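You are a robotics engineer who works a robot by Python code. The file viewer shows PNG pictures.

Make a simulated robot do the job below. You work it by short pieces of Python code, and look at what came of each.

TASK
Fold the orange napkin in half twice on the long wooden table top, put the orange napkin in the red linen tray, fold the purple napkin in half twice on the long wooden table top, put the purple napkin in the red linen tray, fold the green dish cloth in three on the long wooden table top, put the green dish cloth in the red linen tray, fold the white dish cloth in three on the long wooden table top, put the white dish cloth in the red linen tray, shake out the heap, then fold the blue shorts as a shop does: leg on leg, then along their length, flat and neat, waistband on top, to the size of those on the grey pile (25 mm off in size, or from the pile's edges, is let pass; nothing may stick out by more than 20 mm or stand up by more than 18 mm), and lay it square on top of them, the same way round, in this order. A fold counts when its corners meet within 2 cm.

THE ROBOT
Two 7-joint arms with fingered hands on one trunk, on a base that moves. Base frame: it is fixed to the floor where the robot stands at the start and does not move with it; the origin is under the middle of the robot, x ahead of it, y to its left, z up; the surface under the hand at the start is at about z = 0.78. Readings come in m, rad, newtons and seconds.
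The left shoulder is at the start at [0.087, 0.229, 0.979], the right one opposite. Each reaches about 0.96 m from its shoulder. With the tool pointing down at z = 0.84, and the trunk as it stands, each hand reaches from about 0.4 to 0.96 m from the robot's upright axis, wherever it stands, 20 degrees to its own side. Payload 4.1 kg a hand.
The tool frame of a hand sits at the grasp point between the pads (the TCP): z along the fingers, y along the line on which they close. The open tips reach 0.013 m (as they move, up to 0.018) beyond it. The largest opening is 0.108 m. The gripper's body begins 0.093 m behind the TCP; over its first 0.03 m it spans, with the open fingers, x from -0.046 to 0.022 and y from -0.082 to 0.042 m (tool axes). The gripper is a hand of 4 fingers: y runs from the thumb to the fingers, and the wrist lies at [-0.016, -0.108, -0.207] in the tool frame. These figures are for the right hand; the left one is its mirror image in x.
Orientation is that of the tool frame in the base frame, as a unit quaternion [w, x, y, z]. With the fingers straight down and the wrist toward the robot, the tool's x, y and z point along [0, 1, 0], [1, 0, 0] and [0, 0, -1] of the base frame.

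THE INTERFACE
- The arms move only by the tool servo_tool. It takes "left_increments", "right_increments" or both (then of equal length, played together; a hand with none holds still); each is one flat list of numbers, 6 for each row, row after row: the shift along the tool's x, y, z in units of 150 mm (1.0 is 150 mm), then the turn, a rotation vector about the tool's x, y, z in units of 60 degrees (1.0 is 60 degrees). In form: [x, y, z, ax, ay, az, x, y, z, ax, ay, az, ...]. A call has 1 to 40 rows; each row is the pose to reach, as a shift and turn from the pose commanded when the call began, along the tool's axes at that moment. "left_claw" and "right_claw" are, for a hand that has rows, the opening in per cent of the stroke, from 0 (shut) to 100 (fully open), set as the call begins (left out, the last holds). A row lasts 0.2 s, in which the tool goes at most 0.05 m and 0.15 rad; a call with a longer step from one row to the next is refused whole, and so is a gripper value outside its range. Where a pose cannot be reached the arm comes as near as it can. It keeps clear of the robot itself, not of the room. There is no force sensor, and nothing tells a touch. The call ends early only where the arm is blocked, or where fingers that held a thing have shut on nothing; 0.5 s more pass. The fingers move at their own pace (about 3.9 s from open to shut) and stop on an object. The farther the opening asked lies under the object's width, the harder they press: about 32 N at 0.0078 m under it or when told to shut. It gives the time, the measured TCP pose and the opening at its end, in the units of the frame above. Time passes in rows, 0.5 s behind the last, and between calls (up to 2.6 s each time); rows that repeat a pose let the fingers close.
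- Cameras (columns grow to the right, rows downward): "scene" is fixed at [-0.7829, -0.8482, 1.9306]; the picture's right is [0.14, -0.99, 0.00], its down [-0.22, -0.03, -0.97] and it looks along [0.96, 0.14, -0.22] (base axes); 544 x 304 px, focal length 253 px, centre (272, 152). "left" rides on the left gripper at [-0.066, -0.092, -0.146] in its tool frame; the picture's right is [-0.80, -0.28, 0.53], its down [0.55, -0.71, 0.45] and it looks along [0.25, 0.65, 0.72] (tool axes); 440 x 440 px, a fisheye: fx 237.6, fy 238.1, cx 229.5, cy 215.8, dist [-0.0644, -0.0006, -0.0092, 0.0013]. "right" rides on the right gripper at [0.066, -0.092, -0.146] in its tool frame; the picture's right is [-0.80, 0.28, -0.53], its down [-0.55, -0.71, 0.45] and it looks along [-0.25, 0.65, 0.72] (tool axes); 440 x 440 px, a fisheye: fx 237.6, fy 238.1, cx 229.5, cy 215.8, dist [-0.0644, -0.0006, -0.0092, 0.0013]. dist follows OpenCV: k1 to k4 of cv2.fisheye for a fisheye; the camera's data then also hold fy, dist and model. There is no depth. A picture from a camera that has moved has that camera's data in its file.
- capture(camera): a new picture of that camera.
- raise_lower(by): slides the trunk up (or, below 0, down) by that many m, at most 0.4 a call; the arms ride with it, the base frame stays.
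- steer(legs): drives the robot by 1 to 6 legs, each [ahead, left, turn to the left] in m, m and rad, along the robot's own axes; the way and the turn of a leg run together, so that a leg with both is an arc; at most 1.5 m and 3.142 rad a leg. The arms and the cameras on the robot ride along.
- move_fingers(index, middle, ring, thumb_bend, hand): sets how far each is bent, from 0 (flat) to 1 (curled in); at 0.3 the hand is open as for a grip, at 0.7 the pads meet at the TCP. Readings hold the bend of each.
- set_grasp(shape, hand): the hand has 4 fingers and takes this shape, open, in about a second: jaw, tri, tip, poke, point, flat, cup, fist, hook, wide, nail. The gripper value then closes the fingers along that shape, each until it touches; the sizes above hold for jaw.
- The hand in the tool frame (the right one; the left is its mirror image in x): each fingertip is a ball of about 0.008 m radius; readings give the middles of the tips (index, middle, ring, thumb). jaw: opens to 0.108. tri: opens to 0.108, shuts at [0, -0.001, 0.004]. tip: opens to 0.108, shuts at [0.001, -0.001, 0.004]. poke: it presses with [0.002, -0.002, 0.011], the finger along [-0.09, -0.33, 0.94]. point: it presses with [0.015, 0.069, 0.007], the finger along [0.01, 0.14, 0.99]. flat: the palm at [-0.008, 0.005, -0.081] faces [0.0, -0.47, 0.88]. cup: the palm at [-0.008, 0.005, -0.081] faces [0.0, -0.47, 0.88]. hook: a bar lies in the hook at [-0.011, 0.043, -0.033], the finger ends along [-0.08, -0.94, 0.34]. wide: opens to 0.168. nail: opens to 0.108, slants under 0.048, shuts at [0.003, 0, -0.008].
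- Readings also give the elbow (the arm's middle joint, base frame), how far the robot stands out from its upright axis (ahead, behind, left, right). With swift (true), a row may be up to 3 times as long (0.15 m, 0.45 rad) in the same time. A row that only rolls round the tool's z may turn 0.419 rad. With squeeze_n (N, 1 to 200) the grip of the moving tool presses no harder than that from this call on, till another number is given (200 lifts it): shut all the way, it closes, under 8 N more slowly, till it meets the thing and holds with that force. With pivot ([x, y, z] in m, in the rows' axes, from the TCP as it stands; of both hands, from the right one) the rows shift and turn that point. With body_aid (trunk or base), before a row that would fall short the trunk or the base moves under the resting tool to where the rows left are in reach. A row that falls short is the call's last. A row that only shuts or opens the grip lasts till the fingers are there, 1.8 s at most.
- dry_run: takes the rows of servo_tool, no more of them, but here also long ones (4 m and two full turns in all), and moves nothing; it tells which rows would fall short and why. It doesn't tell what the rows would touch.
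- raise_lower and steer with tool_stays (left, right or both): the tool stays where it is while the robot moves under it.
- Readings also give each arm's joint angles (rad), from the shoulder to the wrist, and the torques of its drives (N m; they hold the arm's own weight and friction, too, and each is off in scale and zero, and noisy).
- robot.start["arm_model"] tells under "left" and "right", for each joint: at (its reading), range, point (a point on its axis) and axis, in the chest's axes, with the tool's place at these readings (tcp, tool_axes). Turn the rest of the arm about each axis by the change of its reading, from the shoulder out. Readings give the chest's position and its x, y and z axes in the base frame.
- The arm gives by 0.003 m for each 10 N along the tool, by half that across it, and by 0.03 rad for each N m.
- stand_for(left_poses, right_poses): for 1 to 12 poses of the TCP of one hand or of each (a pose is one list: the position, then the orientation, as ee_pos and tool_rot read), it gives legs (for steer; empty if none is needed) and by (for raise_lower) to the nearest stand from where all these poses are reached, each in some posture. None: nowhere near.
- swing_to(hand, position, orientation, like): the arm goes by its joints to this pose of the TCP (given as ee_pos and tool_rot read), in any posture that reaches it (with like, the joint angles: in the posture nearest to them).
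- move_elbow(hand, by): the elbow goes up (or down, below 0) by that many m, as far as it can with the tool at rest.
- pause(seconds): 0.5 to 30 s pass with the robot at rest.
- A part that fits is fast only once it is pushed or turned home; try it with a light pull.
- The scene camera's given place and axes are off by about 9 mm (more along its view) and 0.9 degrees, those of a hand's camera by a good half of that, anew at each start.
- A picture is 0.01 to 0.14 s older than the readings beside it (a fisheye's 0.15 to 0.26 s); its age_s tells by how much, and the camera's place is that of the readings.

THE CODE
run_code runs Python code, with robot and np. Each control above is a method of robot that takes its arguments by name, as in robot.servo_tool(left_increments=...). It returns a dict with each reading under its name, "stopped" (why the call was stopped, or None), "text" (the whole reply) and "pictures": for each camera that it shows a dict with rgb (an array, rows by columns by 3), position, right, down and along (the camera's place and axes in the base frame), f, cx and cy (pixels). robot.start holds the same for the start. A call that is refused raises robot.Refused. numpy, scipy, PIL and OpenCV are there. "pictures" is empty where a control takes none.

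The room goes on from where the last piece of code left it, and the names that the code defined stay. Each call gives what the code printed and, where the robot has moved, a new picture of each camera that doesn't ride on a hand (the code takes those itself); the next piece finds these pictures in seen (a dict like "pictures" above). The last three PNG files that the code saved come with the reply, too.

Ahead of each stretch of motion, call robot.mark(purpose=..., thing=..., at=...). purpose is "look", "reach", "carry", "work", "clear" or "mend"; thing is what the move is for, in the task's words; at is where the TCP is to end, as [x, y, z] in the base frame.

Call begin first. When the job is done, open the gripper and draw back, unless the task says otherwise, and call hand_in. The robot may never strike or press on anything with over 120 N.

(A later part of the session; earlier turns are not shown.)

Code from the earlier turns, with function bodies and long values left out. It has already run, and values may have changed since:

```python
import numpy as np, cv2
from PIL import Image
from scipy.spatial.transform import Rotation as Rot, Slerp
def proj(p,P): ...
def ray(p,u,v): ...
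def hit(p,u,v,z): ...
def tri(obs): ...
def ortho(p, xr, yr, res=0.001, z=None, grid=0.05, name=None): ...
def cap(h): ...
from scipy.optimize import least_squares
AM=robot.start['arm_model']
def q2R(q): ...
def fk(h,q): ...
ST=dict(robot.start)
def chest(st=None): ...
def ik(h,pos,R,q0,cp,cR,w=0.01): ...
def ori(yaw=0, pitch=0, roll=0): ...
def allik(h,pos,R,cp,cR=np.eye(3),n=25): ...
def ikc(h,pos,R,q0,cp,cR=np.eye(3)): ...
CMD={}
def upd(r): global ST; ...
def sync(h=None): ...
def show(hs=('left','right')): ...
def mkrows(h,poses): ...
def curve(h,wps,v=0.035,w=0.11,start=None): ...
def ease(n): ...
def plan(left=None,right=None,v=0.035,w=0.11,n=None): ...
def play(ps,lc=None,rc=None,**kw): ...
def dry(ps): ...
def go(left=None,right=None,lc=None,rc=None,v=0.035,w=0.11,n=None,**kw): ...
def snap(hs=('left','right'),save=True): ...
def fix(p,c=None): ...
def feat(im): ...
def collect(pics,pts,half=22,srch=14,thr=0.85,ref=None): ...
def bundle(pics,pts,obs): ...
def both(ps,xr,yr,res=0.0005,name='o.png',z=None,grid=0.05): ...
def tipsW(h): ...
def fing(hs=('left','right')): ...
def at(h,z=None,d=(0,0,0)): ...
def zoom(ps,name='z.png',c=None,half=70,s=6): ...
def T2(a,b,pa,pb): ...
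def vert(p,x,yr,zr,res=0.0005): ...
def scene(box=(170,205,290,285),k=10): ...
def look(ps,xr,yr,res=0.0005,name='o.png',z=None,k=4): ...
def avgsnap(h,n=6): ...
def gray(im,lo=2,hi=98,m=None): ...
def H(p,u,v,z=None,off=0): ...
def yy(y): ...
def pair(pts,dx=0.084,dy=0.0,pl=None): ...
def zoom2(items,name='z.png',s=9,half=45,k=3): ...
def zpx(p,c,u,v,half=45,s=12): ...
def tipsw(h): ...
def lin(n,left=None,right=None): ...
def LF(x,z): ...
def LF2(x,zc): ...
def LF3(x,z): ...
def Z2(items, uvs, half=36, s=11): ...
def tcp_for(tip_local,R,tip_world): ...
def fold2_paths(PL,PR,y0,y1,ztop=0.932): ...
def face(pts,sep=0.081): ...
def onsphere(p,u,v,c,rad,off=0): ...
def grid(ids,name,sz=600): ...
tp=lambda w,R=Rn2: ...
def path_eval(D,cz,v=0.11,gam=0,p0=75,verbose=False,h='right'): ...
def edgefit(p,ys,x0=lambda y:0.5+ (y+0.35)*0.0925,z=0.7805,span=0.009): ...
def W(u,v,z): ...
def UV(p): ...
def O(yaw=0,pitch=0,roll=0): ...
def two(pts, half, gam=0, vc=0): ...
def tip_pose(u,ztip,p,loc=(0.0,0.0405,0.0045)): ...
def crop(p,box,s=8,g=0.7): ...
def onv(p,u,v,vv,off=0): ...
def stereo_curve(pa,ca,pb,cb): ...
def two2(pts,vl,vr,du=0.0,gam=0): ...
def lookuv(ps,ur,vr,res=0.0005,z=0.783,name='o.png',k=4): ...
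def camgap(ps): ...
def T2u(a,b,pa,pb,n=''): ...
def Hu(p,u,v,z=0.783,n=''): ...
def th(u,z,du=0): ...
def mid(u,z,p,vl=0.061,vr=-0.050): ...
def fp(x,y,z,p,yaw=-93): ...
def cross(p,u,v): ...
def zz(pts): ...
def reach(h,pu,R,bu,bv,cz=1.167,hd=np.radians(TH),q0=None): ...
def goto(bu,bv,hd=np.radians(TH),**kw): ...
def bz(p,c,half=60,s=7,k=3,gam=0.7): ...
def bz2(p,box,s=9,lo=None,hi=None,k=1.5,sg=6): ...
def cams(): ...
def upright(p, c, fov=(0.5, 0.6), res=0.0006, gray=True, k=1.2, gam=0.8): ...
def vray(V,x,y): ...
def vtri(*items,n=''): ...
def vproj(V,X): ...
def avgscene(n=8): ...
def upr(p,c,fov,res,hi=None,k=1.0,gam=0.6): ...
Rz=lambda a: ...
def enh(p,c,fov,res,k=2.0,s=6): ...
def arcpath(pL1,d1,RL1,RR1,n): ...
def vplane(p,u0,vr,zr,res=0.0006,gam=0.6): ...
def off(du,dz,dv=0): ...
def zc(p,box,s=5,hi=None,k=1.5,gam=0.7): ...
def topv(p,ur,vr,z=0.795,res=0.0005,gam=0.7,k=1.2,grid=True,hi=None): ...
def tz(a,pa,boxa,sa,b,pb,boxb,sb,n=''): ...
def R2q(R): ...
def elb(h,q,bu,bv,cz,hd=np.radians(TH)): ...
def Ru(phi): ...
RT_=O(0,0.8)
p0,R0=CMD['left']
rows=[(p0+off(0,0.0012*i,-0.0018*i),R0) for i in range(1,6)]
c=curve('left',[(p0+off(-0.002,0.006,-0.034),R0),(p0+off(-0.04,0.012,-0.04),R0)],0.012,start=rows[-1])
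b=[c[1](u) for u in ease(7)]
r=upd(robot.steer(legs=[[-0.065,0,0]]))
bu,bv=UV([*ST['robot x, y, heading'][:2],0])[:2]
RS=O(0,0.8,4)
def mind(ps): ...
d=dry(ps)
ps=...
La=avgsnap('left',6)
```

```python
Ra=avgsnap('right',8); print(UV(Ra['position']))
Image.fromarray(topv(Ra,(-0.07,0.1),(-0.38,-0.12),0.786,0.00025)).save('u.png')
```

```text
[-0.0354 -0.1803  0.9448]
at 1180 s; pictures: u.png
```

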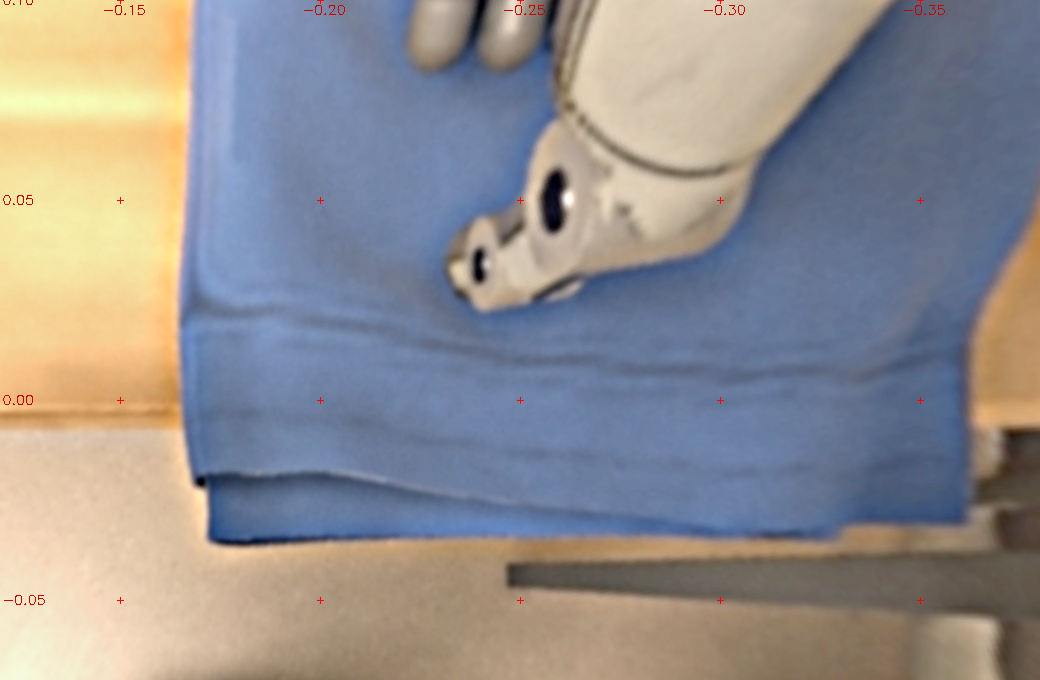

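```python
G=11; VL=-0.186; VR=-0.335
robot.mark(purpose='reach',thing='blue shorts, folded waistband',at=[float(x) for x in W(-0.012,VR,0.787)])
ps=plan(left=[(W(-0.062,-0.11,0.845),O(0,47,-G)),(W(-0.064,-0.13,0.835),O(0,50,-G)),(W(-0.066,-0.165,0.812),O(0,57,-G)),(W(-0.055,VL,0.791),O(0,66,-G))],
        right=[(W(0.056,-0.243,0.825),O(0,2,5)),(W(0.02,-0.30,0.855),O(0,14,8)),(W(-0.04,-0.33,0.845),O(0,34,G)),(W(-0.066,VR,0.815),O(0,53,G)),(W(-0.055,VR,0.791),O(0,66,G))],v=0.02,w=0.1)
print(len(ps['left']),camgap(ps),mind(ps)); d=dry(ps)
if 'every row is in reach' in d['text'] and camgap(ps)>0.07:
    play({h:ps[h][:3] for h in ps}); play({h:ps[h][3:] for h in ps},lc=60,rc=60)
    Ra=avgsnap('right',3); La=avgsnap('left',3); cams(); show(); print(UV(ST['right_elbow']))
```

```text
17 0.0751414384348595 0.0751414384348595
every row is in reach
left fingertips at the last pose, as now bent (base frame): [[0.446, -0.47, 0.82], [0.451, -0.452, 0.819], [0.453, -0.434, 0.82], [0.423, -0.456, 0.761]]
right fingertips at the last pose, as now bent (base frame): [[0.432, -0.601, 0.815], [0.434, -0.618, 0.814], [0.433, -0.636, 0.814], [0.409, -0.609, 0.766]]
left pos [0.4322, -0.4594, 0.7916] err [-0.0004  0.0007  0.0006] [0.003 0.002 0.001] w 0.0629 q [ 0.29  0.31 -1.37  1.36 -1.62 -1.29  2.2 ] el [0.165, -0.074, 0.888]
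right pos [0.4174, -0.6077, 0.792] err [-0.0014  0.0007  0.001 ] [0.001 0.    0.001] w 0.0626 q [-0.19  0.57 -0.61  1.59 -2.22 -0.77  2.73] el [-0.067, -0.808, 0.915]
[-0.5201 -0.5789  0.915 ]
at 1184 s; pictures: scene, cams.png
```

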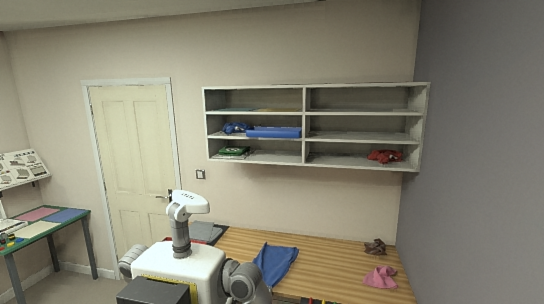

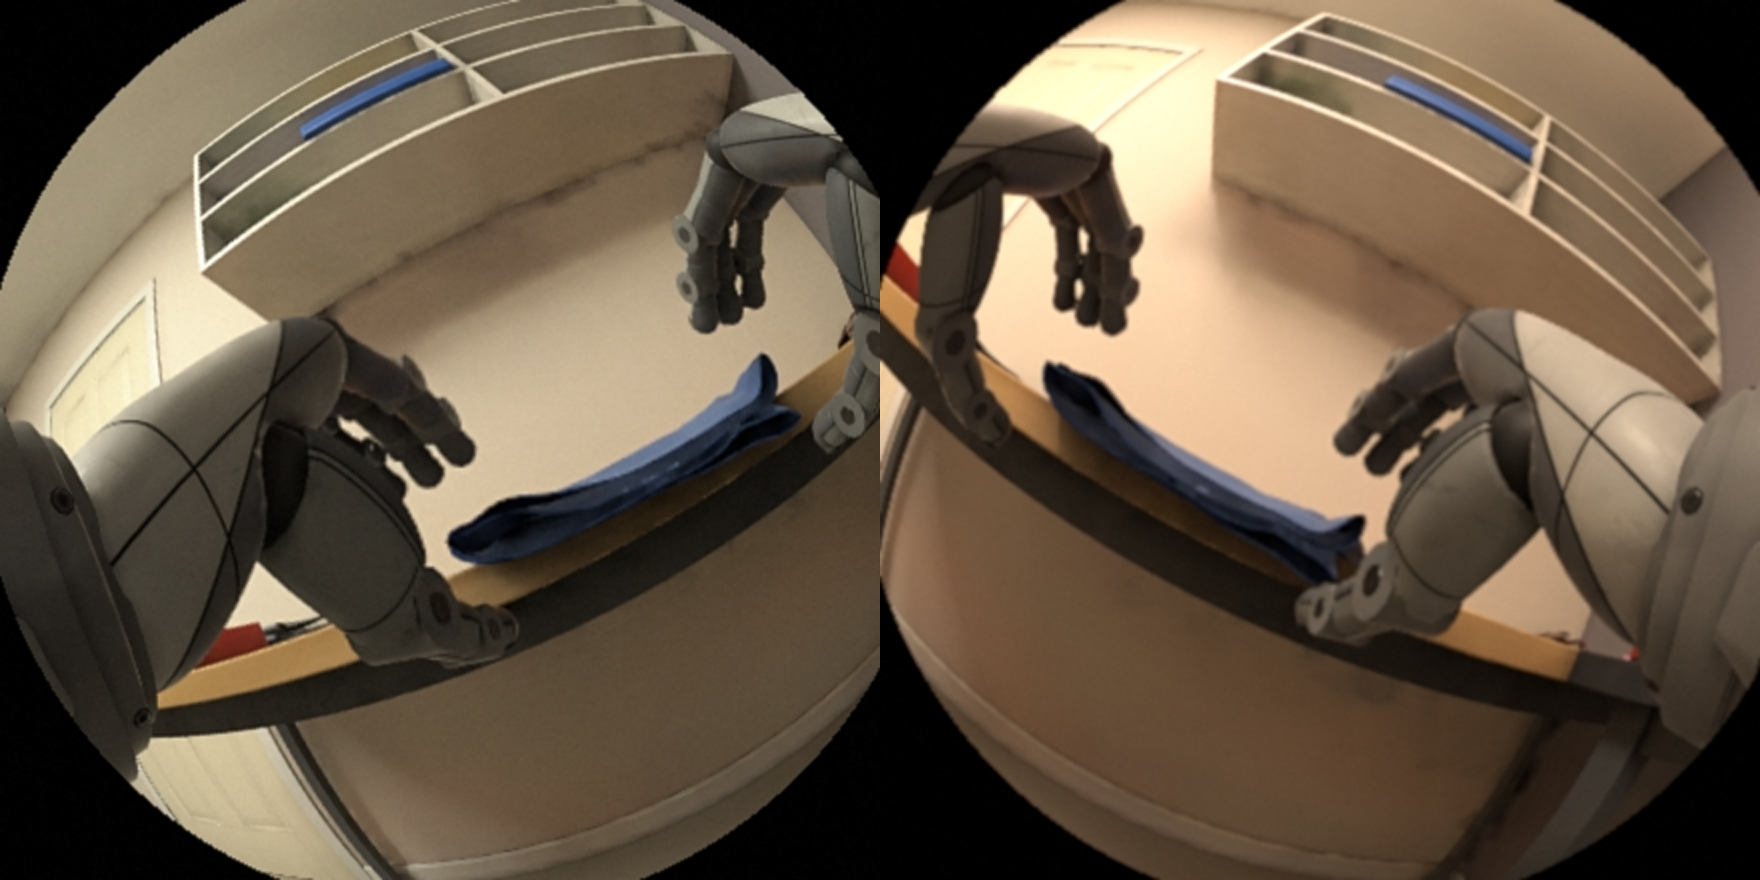

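```python
Ra=avgsnap('right',6); La=avgsnap('left',6)
def vpl(p,u0,vr,zr,res=0.00025):
    im=vplane(p,u0,vr,zr,res).copy()
    for z in np.arange(np.ceil(zr[1]*100)/100,zr[0],0.01):
        y=int((zr[0]-z)/res); cv2.line(im,(0,y),(12,y),(255,0,0),1); cv2.putText(im,'%.2f'%z,(14,y+4),0,0.4,(255,0,0),1)
    for v in np.arange(np.ceil(vr[1]*50)/50,vr[0],0.02):
        x=int((vr[0]-v)/res); cv2.line(im,(x,0),(x,12),(255,0,0),1); cv2.putText(im,'%.2f'%v,(x-18,24),0,0.4,(255,0,0),1)
    return im
Image.fromarray(np.vstack([vpl(La,-0.033,(-0.14,-0.39),(0.85,0.74),0.0002),vpl(Ra,-0.033,(-0.14,-0.39),(0.85,0.74),0.0002)])).save('u.png')
```

```text
at 1184 s; pictures: u.png
```

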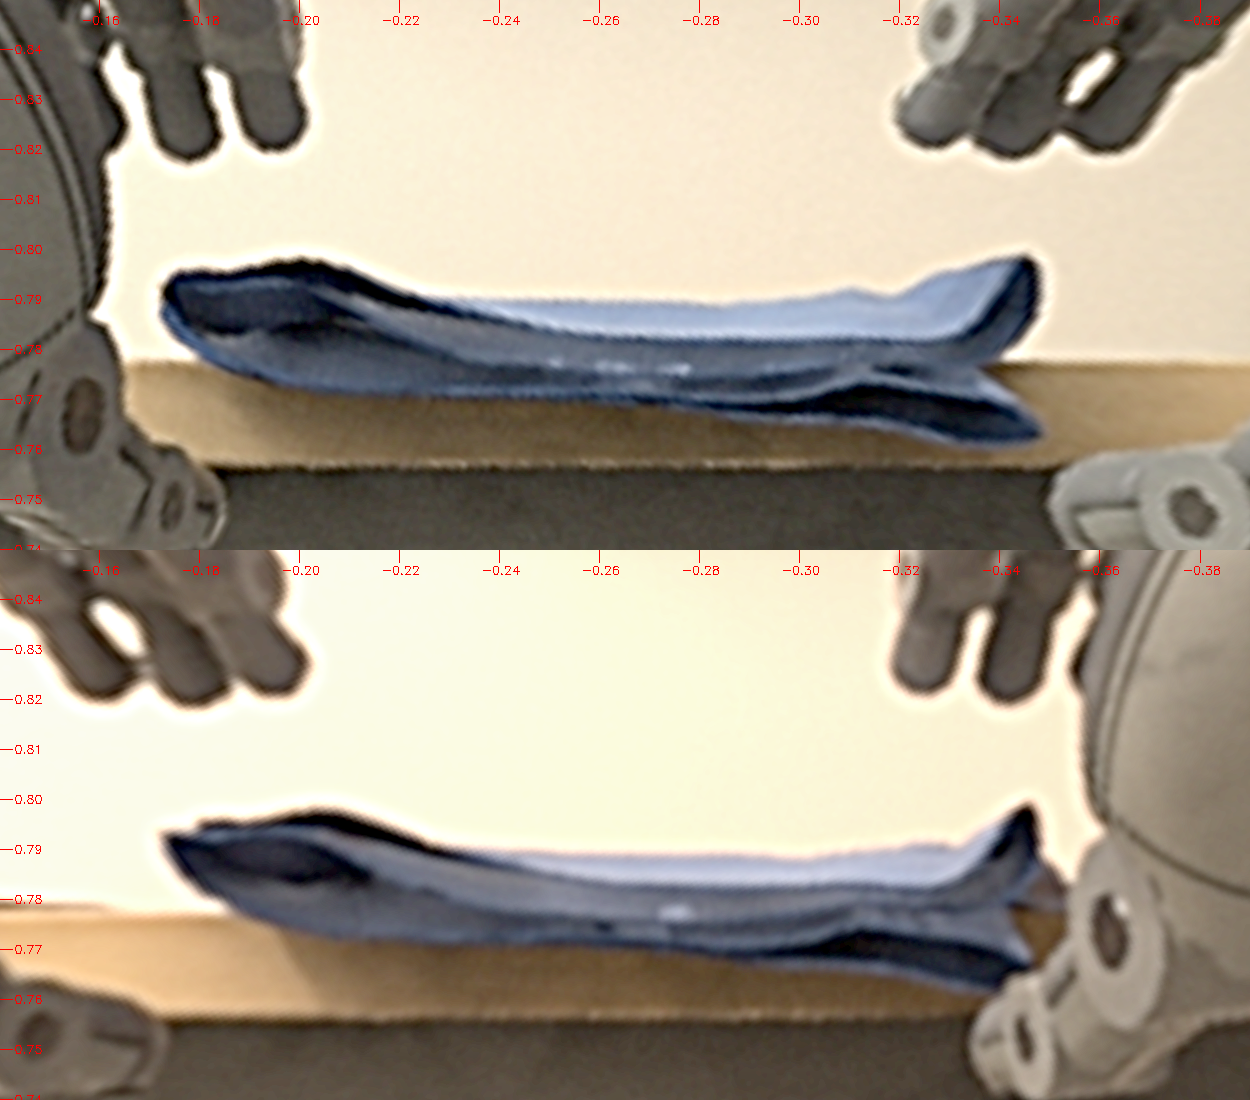

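```python
ps=plan(**two2([(-0.04,0.784,67),(-0.012,0.783,68)],VL,VR,0,G),v=0.012)
d=dry(ps)
if 'every row is in reach' in d['text']:
    play(ps)
    a=lin(8,left=W(-0.0125,VL,0.787),right=W(-0.0125,VR,0.787))
    play({h:a[h]+[a[h][-1]]*5 for h in a},lc=0,rc=0,squeeze_n=32)
    Ra=avgsnap('right',3); La=avgsnap('left',3); cams(); show(); fing()
```

```text
every row is in reach
left fingertips at the last pose, as now bent (base frame): [[0.491, -0.474, 0.82], [0.496, -0.456, 0.819], [0.497, -0.438, 0.819], [0.464, -0.459, 0.745]]
right fingertips at the last pose, as now bent (base frame): [[0.479, -0.605, 0.819], [0.48, -0.623, 0.818], [0.479, -0.641, 0.818], [0.449, -0.614, 0.745]]
STOPPED: stopped in row 4 (right hand): the arm was blocked; the commanded pose is now the measured one
t: 1186.0
left_ee_pos: [0.442, -0.4609, 0.7863]
left_tool_rot: [0.46, 0.648, 0.521, 0.31]
left_grip_width: 0.0629
left_shape: jaw
left_bend: [0.46, 0.46, 0.46, 0.47]
left_fingertips: [[-0.0086, 0.0402, 0.0043], [0.01, 0.0397, 0.0041], [0.0288, 0.0411, -0.0003], [0.0034, -0.0401, 0.0029]]
left_joint angles: [0.302, 0.295, -1.363, 1.314, -1.63, -1.293, 2.243]
left_joint torques: [11.43, -1.89, 4.02, 8.24, -0.42, -0.48, 0.17]
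left_elbow: [0.17, -0.081, 0.888]
right_ee_pos: [0.428, -0.5986, 0.7948]
right_tool_rot: [0.352, 0.579, 0.6, 0.426]
right_grip_width: 0.0626
right_shape: jaw
right_bend: [0.
left pos [0.4746, -0.4616, 0.7887] err [-0.0003  0.0024  0.0017] [-0.005 -0.002  0.002] w 0.0 q [ 0.35  0.28 -1.34  1.26 -1.61 -1.26  2.28] el [0.188, -0.089, 0.894]
right pos [0.4604, -0.6084, 0.7907] err [-0.0007  0.004   0.0037] [ 0.002 -0.007  0.003] w 0.0 q [-0.09  0.55 -0.62  1.5  -2.21 -0.77  2.76] el [-0.026, -0.806, 0.908]
left w 0.0 bend [0.67, 0.68, 0.72, 0.7] tips [[-0.0099, 0.0056, 0.0054], [0.0078, 0.0081, 0.0061], [0.0277, -0.0004, 0.0006], [-0.0007, -0.0101, 0.004]] tq [10.8, -1.6, 3.14, 6.11, 0.22, 0.16, 0.08]
right w 0.0 bend [0.69, 0.7, 0.71, 0.67] tips [[0.0087, 0.0032, 0.0051], [-0.0106, 0.0058, 0.0055], [-0.0285, 0.0015, 0.0011], [0.0008, -0.0115, 0.0036]] tq [7.28, 12.14, 6.67, 6.93, 0.3, 0.25, -0.24]
at 1189 s; pictures: scene, cams.png
```

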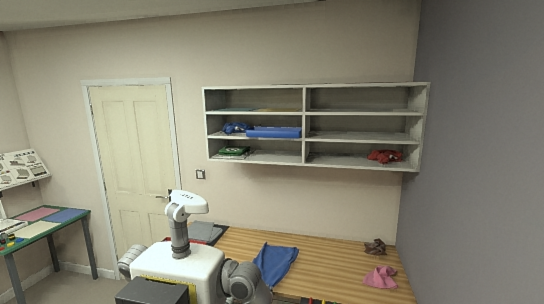

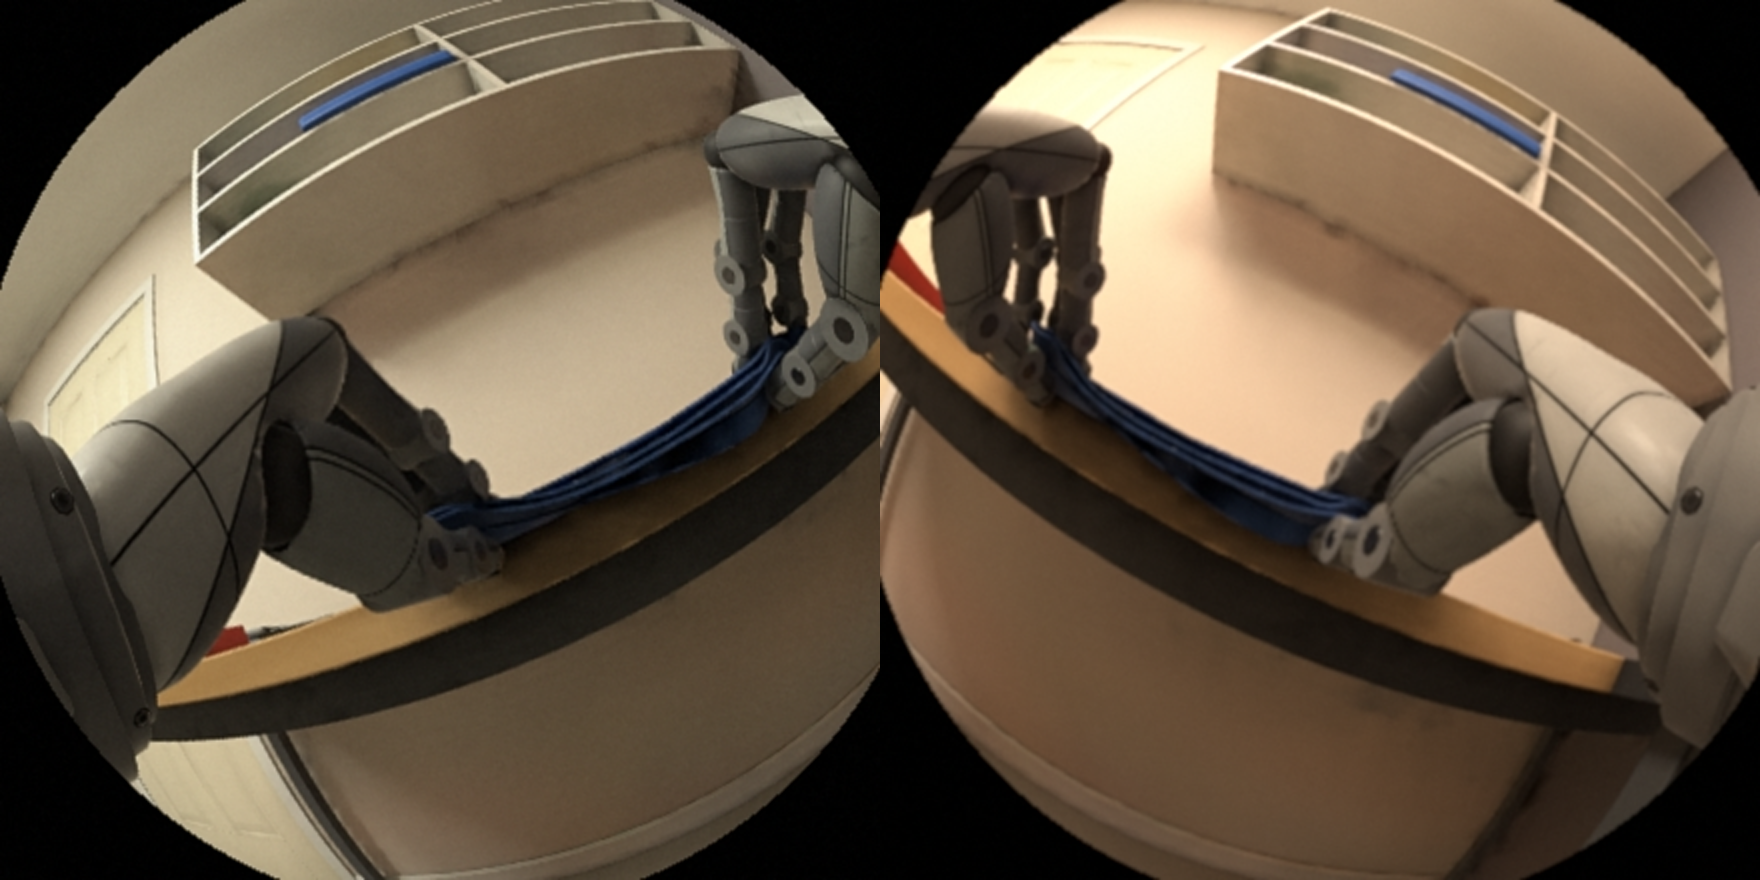

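```python
robot.mark(purpose='work',thing='blue shorts, hang by the folded waistband',at=[float(x) for x in W(0.34,-0.25,1.30)])
ps=plan(**two2([(-0.008,0.805,66),(0.02,0.85,58),(0.06,0.90,50)],VL,VR,0,G),v=0.02)
r=play(ps)
Ra=avgsnap('right',3); La=avgsnap('left',3); cams(); show(); fing(); print(UV(ST['right_elbow'])); scene((240,250,400,304),8)
```

```text
left pos [0.5474, -0.4711, 0.8997] err [ 0.0003 -0.0003 -0.0003] [-0.001  0.004 -0.002] w 0.0 q [ 0.43  0.32 -1.14  1.7  -1.01 -1.06  1.68] el [0.226, -0.08, 0.913]
right pos [0.5331, -0.6191, 0.8998] err [-0.0002  0.     -0.0002] [ 0.002  0.    -0.   ] w 0.0 q [-0.11 -0.12  0.18  1.88 -2.16  0.44  2.22] el [-0.011, -0.583, 0.862]
left w 0.0 bend [0.67, 0.69, 0.72, 0.7] tips [[-0.0097, 0.0059, 0.0053], [0.0074, 0.0072, 0.0051], [0.0277, -0.0004, 0.0006], [-0.0007, -0.0101, 0.004]] tq [14.68, -0.2, 5.75, 8.94, -1.25, -0.25, 0.07]
right w 0.0 bend [0.7, 0.7, 0.71, 0.68] tips [[0.0093, 0.0032, 0.0054], [-0.0083, 0.0049, 0.0062], [-0.0285, 0.0015, 0.0011], [0.0008, -0.0115, 0.0036]] tq [9.08, -2.31, 0.26, 16.01, 1.11, -0.9, -0.02]
[-0.4853 -0.3497  0.862 ]
at 1192 s; pictures: scene, cams.png, s.png
```

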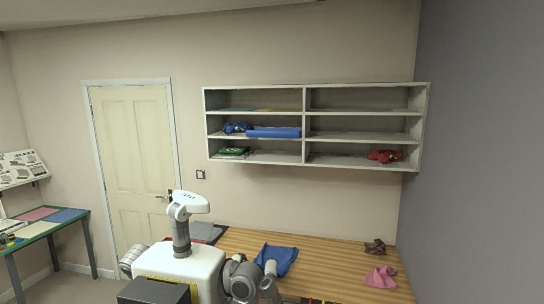

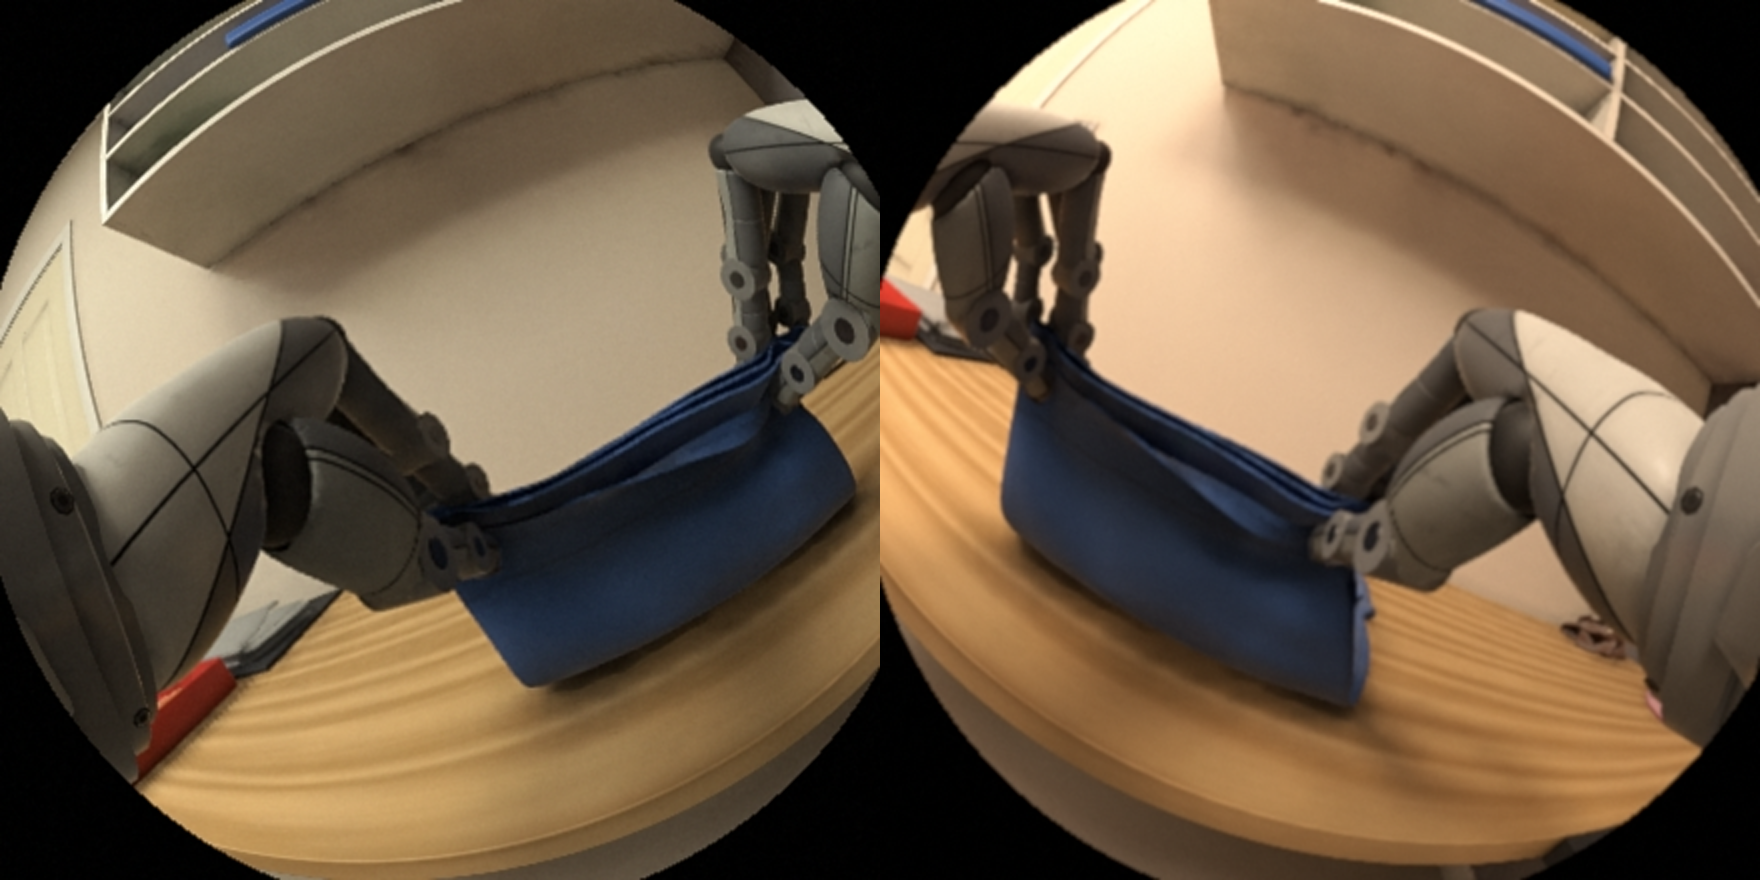

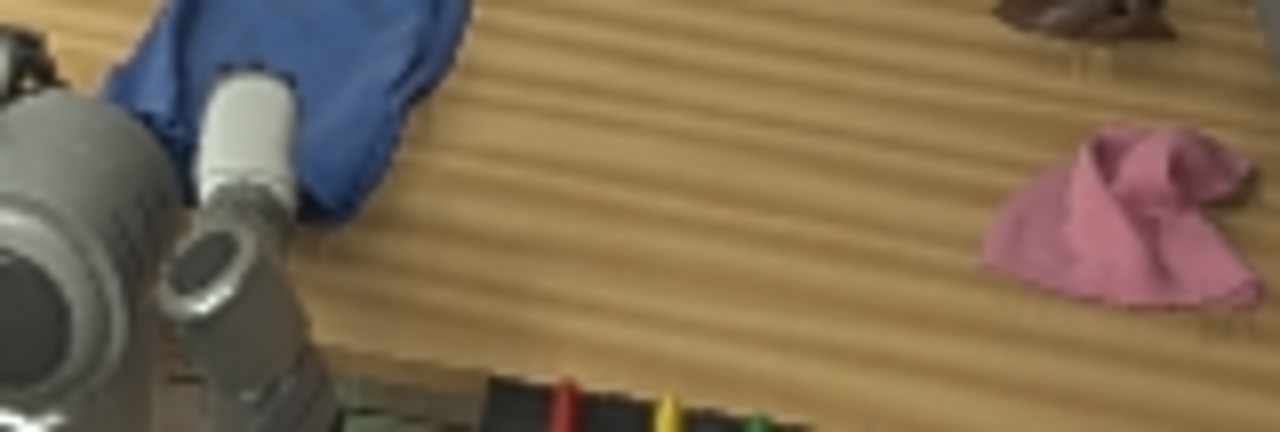

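```python
qn=np.array(ST['right_joint angles']); cz=ST['chest position'][2]
for name,pts in [('hang',[(0.2,1.1,48),(0.34,1.30,50)]),('fold',[(0.2,1.05,35),(0.36,0.98,10),(0.42,0.85,0)]),('back',[(0.0,0.83,25)]),('p62',[(0.06,0.92,62)])]:
    ps=plan(**two2(pts,VL,VR,0,G)); d=robot.dry_run(**{h+'_increments':mkrows(h,ps[h][:40]) for h in ps}); print(name,d['text'].split('\n')[0][:250])
qs,e,m=reach('right',(0.06,VR,0.90),O(0,50,G),bu,bv,cz,q0=np.array([0.1,0.5,-0.7,1.9,-1.1,-0.8,1.6])); print(np.round(qs,2),e)
cp=np.array(ST['chest position']); cR=Rot.from_euler('z',ST['robot x, y, heading'][2]).as_matrix()
for s in np.linspace(0,1,7):
    p,Rm,pts=fk('right',qn+(qs-qn)*s); print(round(s,2),np.round(UV(cp+cR@p),3),np.round(UV(cp+cR@(p+Rm@[0.066,-0.092,-0.146])),3))
# self-motion in the standard branch: |q6| against elbow swing, for several pitches
for pit in (45,50,55,60,65):
    o=[]
    for q3 in (0.3,0.1,-0.1,-0.3,-0.5,-0.8):
        def f(x):
            q=np.insert(x,2,q3); p,Rm,_=fk('right',q)
            return np.r_[(p-cR.T@(W(0.06,VR,0.90)-cp))*10,2*Rot.from_matrix(Rm@(cR.T@O(0,pit,G).as_matrix()).T).as_rotvec()]
        s=least_squares(f,np.array([0,0.2,1.9,-0.5,-0.5,0.8])); o.append((q3,round(s.x[3],2),round(s.x[4],2)))
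    print(pit,[tuple(float(a) for a in x) for x in o])
```

```text
hang every row is in reach
fold left hand would fall short: row 13, 14, 15, 16, 17 (row 13: the arm is stretched; short by 0.018 m and 0.017 rad; no clear posture reaches the last pose from here; it does with the base 0.2 m ahead and 0.0 to the left; with body_aid the robot looks f
back every row is in reach
p62 every row is in reach
[-0.02  0.48 -0.51  1.88 -0.98 -0.43  1.51] 4.054782789811033e-05
0.0 [ 0.059 -0.332  0.904] [-0.119 -0.296  0.933]
0.17 [ 0.065 -0.321  0.946] [-0.118 -0.291  0.95 ]
0.33 [ 0.065 -0.314  0.973] [-0.117 -0.287  0.962]
0.5 [ 0.065 -0.311  0.981] [-0.117 -0.285  0.967]
0.67 [ 0.065 -0.313  0.972] [-0.117 -0.285  0.964]
0.83 [ 0.064 -0.318  0.944] [-0.118 -0.288  0.951]
1.0 [ 0.059 -0.329  0.9  ] [-0.12  -0.294  0.93 ]
45 [(0.3, 0.43, -0.87), (0.1, 0.33, -0.74), (-0.1, 0.11, -0.6), (-0.3, -0.27, -0.49), (-0.5, -0.67, -0.53), (-0.8, -0.86, -0.72)]
50 [(0.3, 0.59, -0.8), (0.1, 0.46, -0.64), (-0.1, 0.19, -0.47), (-0.3, -0.43, -0.33), (-0.5, -0.98, -0.43), (-0.8, -1.07, -0.7)]
55 [(0.3, 0.76, -0.73), (0.1, 0.64, -0.55), (-0.1, 0.32, -0.35), (-0.3, -1.28, -0.18), (-0.5, -1.34, -0.41), (-0.8, -1.27, -0.7)]
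60 [(0.3, -1.58, 0.53), (0.1, -1.4, 0.33), (-0.1, -1.01, 0.11), (-0.3, -1.87, -0.23), (-0.5, -1.63, -0.44), (-0.8, -1.45, -0.73)]
65 [(0.3, -1.36, 0.57), (0.1, -1.12, 0.38), (-0.1, -0.67, 0.19), (-0.3, -2.16, -0.3), (-0.5, -1.86, -0.5), (-0.8, -1.61, -0.77)]
at 1192 s; pictures: scene
```

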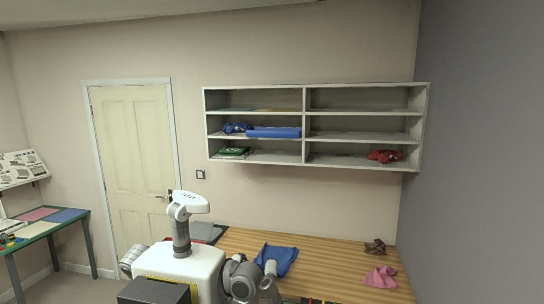

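```python
import inspect
show()
```

```text
left pos [0.5474, -0.4711, 0.8997] err [ 0.0003 -0.0003 -0.0003] [-0.001  0.004 -0.002] w 0.0 q [ 0.43  0.32 -1.14  1.7  -1.01 -1.06  1.68] el [0.226, -0.08, 0.913]
right pos [0.5331, -0.6191, 0.8998] err [-0.0002  0.     -0.0002] [ 0.002  0.    -0.   ] w 0.0 q [-0.11 -0.12  0.18  1.88 -2.16  0.44  2.22] el [-0.011, -0.583, 0.862]
at 1192 s; pictures: none, as the robot has not moved
```

```python
La=avgsnap('left'); Ra=avgsnap('right'); cams()
S=avgscene(); S['hand']='scene'
Image.fromarray(cv2.resize(S['rgb'],(1632,912),interpolation=cv2.INTER_CUBIC)).save('s.png')
print({k:v for k,v in ST.items() if k not in('pictures','text')})
```

```text
{'stopped': None, 't': 1191.5, 'left_ee_pos': [0.5474, -0.4711, 0.8997], 'left_tool_rot': [0.369, 0.695, 0.578, 0.217], 'left_grip_width': 0.0, 'left_shape': 'jaw', 'left_bend': [0.67, 0.69, 0.72, 0.7], 'left_fingertips': [[-0.0097, 0.0059, 0.0053], [0.0074, 0.0072, 0.0051], [0.0277, -0.0004, 0.0006], [-0.0007, -0.0101, 0.004]], 'left_joint angles': [0.433, 0.323, -1.136, 1.695, -1.007, -1.063, 1.684], 'left_joint torques': [14.68, -0.2, 5.75, 8.94, -1.25, -0.25, 0.07], 'left_elbow': [0.226, -0.08, 0.913], 'right_ee_pos': [0.5331, -0.6191, 0.8998], 'right_tool_rot': [0.252, 0.64, 0.637, 0.348], 'right_grip_width': 0.0, 'right_shape': 'jaw', 'right_bend': [0.7, 0.7, 0.71, 0.68], 'right_fingertips': [[0.0093, 0.0032, 0.0054], [-0.0083, 0.0049, 0.0062], [-0.0285, 0.0015, 0.0011], [0.0008, -0.0115, 0.0036]], 'right_joint angles': [-0.113, -0.115, 0.178, 1.878, -2.162, 0.442, 2.22], 'right_joint torques': [9.08, -2.31, 0.26, 16.01, 1.11, -0.9, -0.02], 'right_elbow': [-0.011, -0.583, 0.862], 'trunk travel left (down, up)': [-0.751, 0.189], 'robot x, y, heading': [-0.05, -0.3779, -0.082], 'stands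 out': [0.63, 0.29, 0.39, 0.33], 'chest position': [-0.0488, -0.3786, 1.244], 'chest axes': [[0.9964, -0.0845, -0.0026], [0.0845, 0.9964, 0.0], [0.0026, -0.0003, 1.0]], "left joints allow a turn about the tool's z of": [2.967, -0.873], "right joints allow a turn about the tool's z of": [0.0, -5.76], 'stopped in row 11 (left hand)': 'the arm was blocked; the commanded pose is now the measured one', 'stopped in row 4 (right hand)': 'the arm was blocked; the commanded pose is now the measured one'}
at 1192 s; pictures: cams.png, s.png
```

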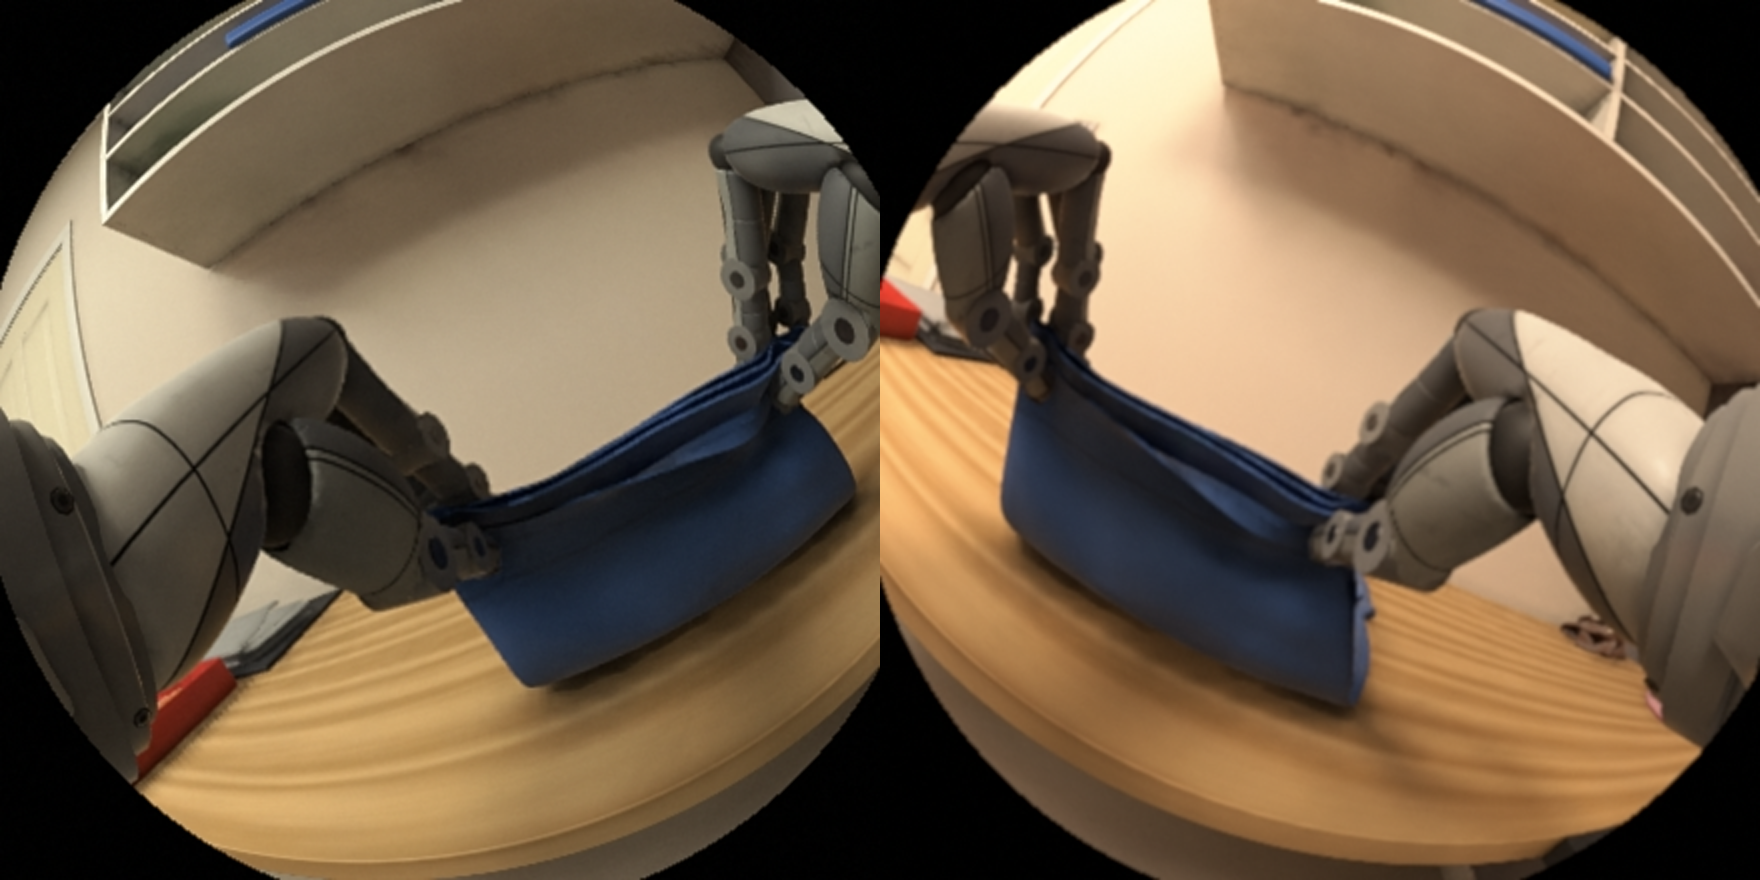

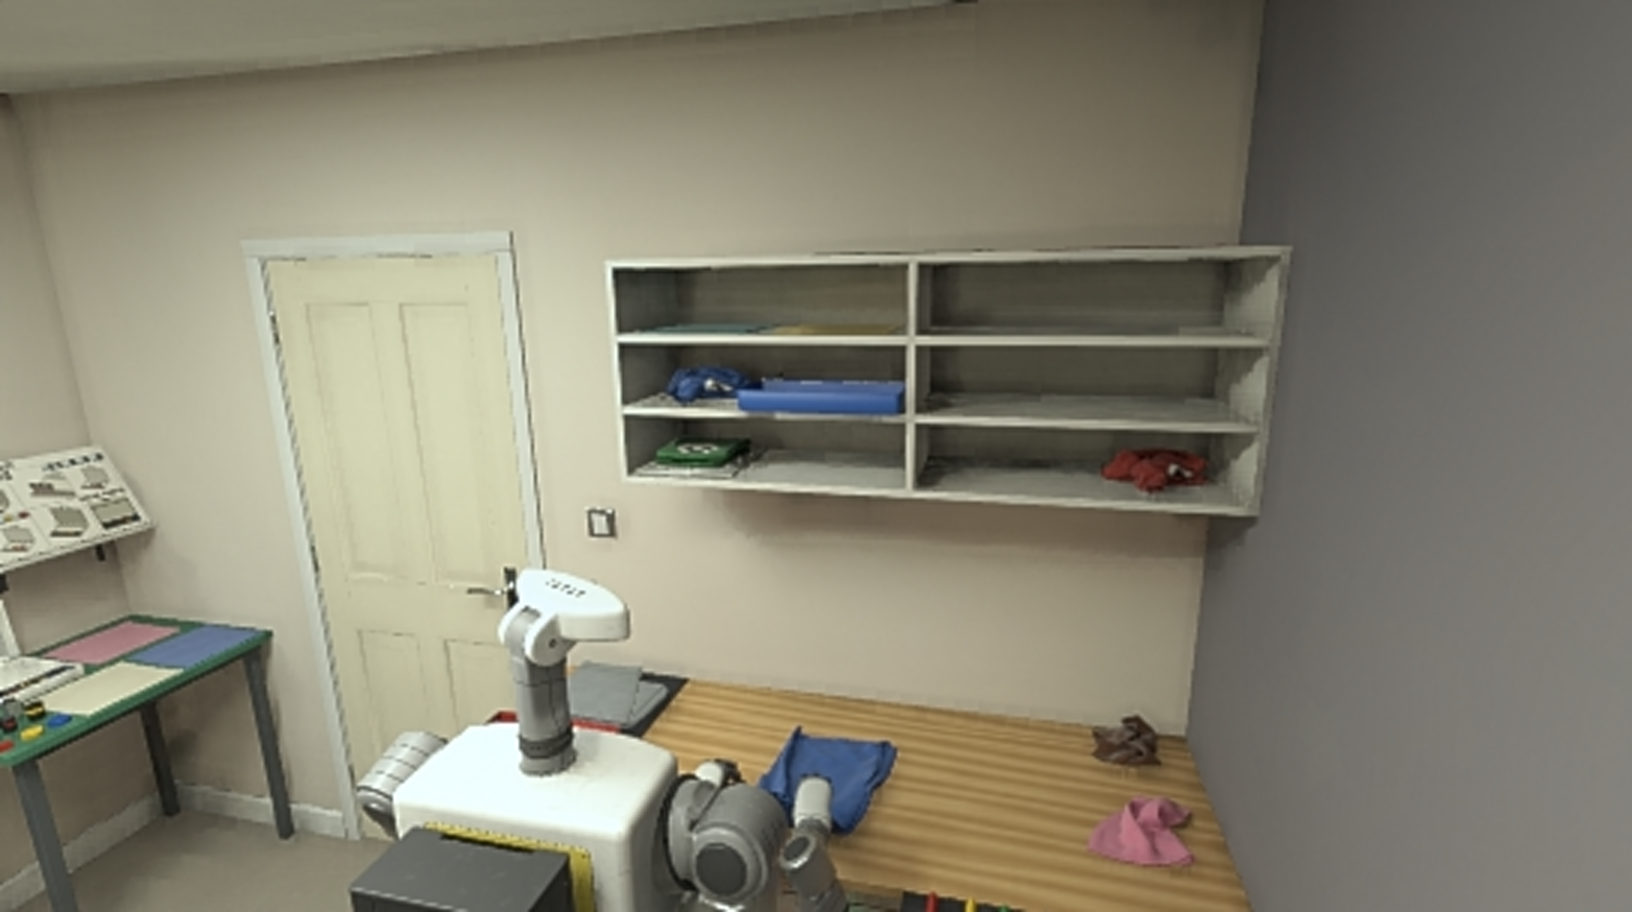

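```python
print(np.round(AM['right']['range'],2))
bu,bv,cz=-0.543,-0.149,1.244
cp=np.array(ST['chest position']); cR=np.array(ST['chest axes']).T
def sing(pu,roll=G,q0=None):
    q0=np.array(ST['right_joint angles']) if q0 is None else q0
    def f(x):
        q=np.array([x[0],x[1],x[2],x[3],-1.57,0,x[4]]); p,Rm,_=fk('right',q)
        R=O(0,x[5],roll).as_matrix()
        return np.r_[(cp+cR@p-W(*pu))*10,2*Rot.from_matrix(cR@Rm@R.T).as_rotvec()]
    s=least_squares(f,[q0[0],0.2,-0.2,q0[3],1.8,60]); q=np.array([*s.x[:4],-1.57,0,s.x[4]])
    return np.round(q,2),round(s.x[5],1),round(np.linalg.norm(s.fun),4),np.round(UV(cp+cR@fk('right',q)[2][3]),3)
for pu in [(0.06,-0.335,0.90),(0.08,-0.335,0.93),(0.12,-0.335,0.97),(0.12,-0.28,0.97),(0.2,-0.28,1.05),(0.08,-0.28,0.90)]:
    print(pu,sing(pu))
q=np.array(ST['right_joint angles']); print(np.round(UV(cp+cR@fk('right',q)[2][3]),3),np.round(UV(ST['right_elbow']),3))
```

```text
[[-1.15  2.97]
 [-0.4   2.57]
 [-2.57  2.57]
 [ 0.03  2.51]
 [-2.86  2.86]
 [-2.01  2.01]
 [-3.    3.  ]]
(0.06, -0.335, 0.9) (array([-0.12,  0.16, -0.15,  1.78, -1.57,  0.  ,  1.82]), np.float64(56.3), np.float64(0.0), array([-0.489, -0.445,  0.866]))
(0.08, -0.335, 0.93) (array([-0.06,  0.16, -0.13,  1.78, -1.57,  0.  ,  1.82]), np.float64(59.5), np.float64(0.0), array([-0.466, -0.445,  0.865]))
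(0.12, -0.335, 0.97) (array([ 0.05,  0.16, -0.11,  1.73, -1.57,  0.  ,  1.83]), np.float64(63.4), np.float64(0.0), array([-0.421, -0.446,  0.869]))
(0.12, -0.28, 0.97) (array([ 0.05,  0.01, -0.13,  1.72, -1.57,  0.  ,  1.67]), np.float64(63.8), np.float64(0.0), array([-0.421, -0.385,  0.864]))
(0.2, -0.28, 1.05) (array([ 0.3 ,  0.03, -0.06,  1.58, -1.57,  0.  ,  1.7 ]), np.float64(69.8), np.float64(0.0), array([-0.326, -0.386,  0.888]))
(0.08, -0.28, 0.9) (array([-0.07,  0.01, -0.17,  1.71, -1.57,  0.  ,  1.67]), np.float64(56.8), np.float64(0.0), array([-0.469, -0.385,  0.861]))
[-0.484 -0.349  0.863] [-0.485 -0.35   0.862]
at 1192 s; pictures: none, as the robot has not moved
```

```python
robot.mark(purpose='mend',thing='blue shorts (hang by the waistband to straighten the upper leg)',at=[float(x) for x in W(0.30,-0.149,1.30)])
gap=VL-VR
ps=plan(**two([(0.12,0.97,63.8,-0.28+gap/2)],gap/2,G),v=0.03)
print(len(ps['left']),camgap(ps)); d=dry(ps)
if 'every row is in reach' in d['text']:
    r=play(ps); print(r['stopped']); show()
```

```text
6 0.07514143843485932
every row is in reach
left fingertips at the last pose, as now bent (base frame): [[0.617, -0.433, 0.973], [0.623, -0.416, 0.972], [0.621, -0.395, 0.967], [0.612, -0.423, 0.959]]
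right fingertips at the last pose, as now bent (base frame): [[0.603, -0.561, 0.971], [0.607, -0.579, 0.971], [0.602, -0.598, 0.968], [0.596, -0.569, 0.958]]
None
left pos [0.6133, -0.4216, 0.969] err [ 0.0013 -0.     -0.001 ] [0.003 0.006 0.001] w 0.0 q [ 0.52  0.46 -1.06  1.66 -1.18 -0.97  1.87] el [0.263, -0.038, 0.947]
right pos [0.5982, -0.5695, 0.9698] err [ 0.0001  0.0005 -0.0002] [ 0.004  0.003 -0.004] w 0.0 q [ 0.05  0.05 -0.05  1.79 -2.31  0.1   2.47] el [0.048, -0.644, 0.864]
at 1194 s; pictures: scene
```

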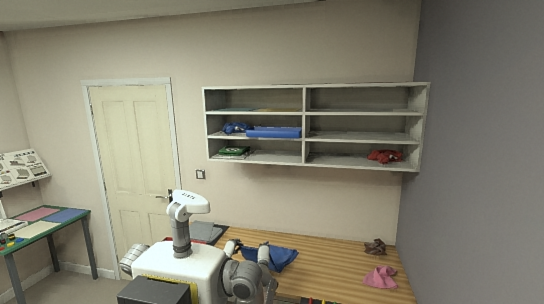

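```python
cp=np.array(ST['chest position']); cR=np.array(ST['chest axes']).T
q0=np.array(ST['right_joint angles']); p0,R0m,_=fk('right',q0)
def man(q3,qi):
    def f(x):
        q=np.array([x[0],x[1],q3,x[2],x[3],x[4],x[5]]); p,Rm,_=fk('right',q)
        return np.r_[(p-p0)*10,2*Rot.from_matrix(Rm@R0m.T).as_rotvec()]
    s=least_squares(f,np.delete(qi,2)); return np.insert(s.x,2,q3),np.linalg.norm(s.fun)
for q3 in [0.05,-0.05,-0.1,-0.15,-0.2,-0.25,-0.3,-0.4,-0.5]:
    qa,e=man(q3,q0); qb,e2=man(q3,np.array([0.05,0.1,q3,1.79,-0.8,-0.2,1.0]))
    dev=max(np.linalg.norm(fk('right',q0+(qb-q0)*t)[0]-p0) for t in np.linspace(0,1,21))
    print(q3,np.round(qa,2),round(e,3),np.round(UV(cp+cR@fk('right',qa)[2][3]),3),'|',np.round(qb,2),round(e2,3),round(dev,4))
```

```text
0.05 [ 0.04 -0.19  0.05  1.73 -1.7   0.21  1.63] 0.0 [-0.427 -0.316  0.869] | [ 0.04 -0.4   0.05  2.05  0.56 -0.45 -0.8 ] 0.0 0.1245
-0.05 [ 0.05  0.04 -0.05  1.78 -2.24  0.09  2.39] 0.0 [-0.42  -0.4    0.864] | [ 0.02 -0.31 -0.05  2.02  0.39 -0.35 -0.57] 0.0 0.1045
-0.1 [ 0.05 -0.01 -0.1   1.73 -1.7   0.03  1.79] 0.01 [-0.423 -0.38   0.864] | [ 0.02 -0.26 -0.1   1.99  0.26 -0.3  -0.41] 0.0 0.0932
-0.15 [ 0.05  0.   -0.15  1.73 -1.47 -0.02  1.57] 0.01 [-0.423 -0.382  0.864] | [ 0.02 -0.21 -0.15  1.96  0.08 -0.25 -0.19] 0.0 0.0797
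-0.2 [ 0.05  0.04 -0.2   1.73 -1.39 -0.08  1.52] 0.0 [-0.42  -0.397  0.864] | [ 0.04 -0.03 -0.2   1.76 -1.04 -0.08  1.09] 0.0 0.0251
-0.25 [ 0.07  0.12 -0.25  1.73 -1.44 -0.14  1.64] 0.0 [-0.414 -0.423  0.866] | [ 0.07  0.12 -0.25  1.73 -1.44 -0.14  1.64] 0.0 0.0183
-0.3 [ 0.08  0.18 -0.3   1.73 -1.44 -0.21  1.69] 0.0 [-0.408 -0.444  0.87 ] | [ 0.08  0.18 -0.3   1.73 -1.44 -0.21  1.69] 0.0 0.0218
-0.4 [ 0.12  0.29 -0.4   1.74 -1.42 -0.32  1.76] 0.0 [-0.395 -0.481  0.88 ] | [ 0.12  0.29 -0.4   1.74 -1.42 -0.32  1.76] 0.0 0.0304
-0.5 [ 0.16  0.39 -0.5   1.74 -1.38 -0.44  1.82] 0.0 [-0.379 -0.514  0.894] | [ 0.16  0.39 -0.5   1.74 -1.38 -0.44  1.82] 0.0 0.0405
at 1194 s; pictures: none, as the robot has not moved
```

```python
qb=np.array([0.08,0.16,-0.28,1.73,-1.44,-0.18,1.67])
for t in (0.25,0.5,0.75): print(np.round(cR@(fk('right',q0+(qb-q0)*t)[0]-p0),4), np.round(np.degrees(Rot.from_matrix(fk('right',q0+(qb-q0)*t)[1]@R0m.T).as_rotvec()),1))
keep=dict(CMD)
try:
    r=upd(robot.swing_to(hand='right',position=[float(x) for x in CMD['right'][0]],orientation=[float(x) for x in R2q(CMD['right'][1])],like=[float(x) for x in qb])); print(r['stopped']); print(r['text'][:300])
except robot.Refused as e: print('refused',e)
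show()
La=avgsnap('left'); Ra=avgsnap('right'); cams()
```

```text
[-0.0026  0.0061  0.0132] [ 0.1 -2.3  1.1]
[-0.0034  0.0065  0.0181] [ 0.3 -3.1  1.2]
[-0.0019  0.0032  0.0136] [ 0.3 -2.3  0.8]
refused it found no way there; nothing moved
left pos [0.6133, -0.4216, 0.969] err [ 0.0013 -0.     -0.001 ] [0.003 0.006 0.001] w 0.0 q [ 0.52  0.46 -1.06  1.66 -1.18 -0.97  1.87] el [0.263, -0.038, 0.947]
right pos [0.5982, -0.5695, 0.9698] err [ 0.0001  0.0005 -0.0002] [ 0.004  0.003 -0.004] w 0.0 q [ 0.05  0.05 -0.05  1.79 -2.31  0.1   2.47] el [0.048, -0.644, 0.864]
at 1194 s; pictures: scene, cams.png
```

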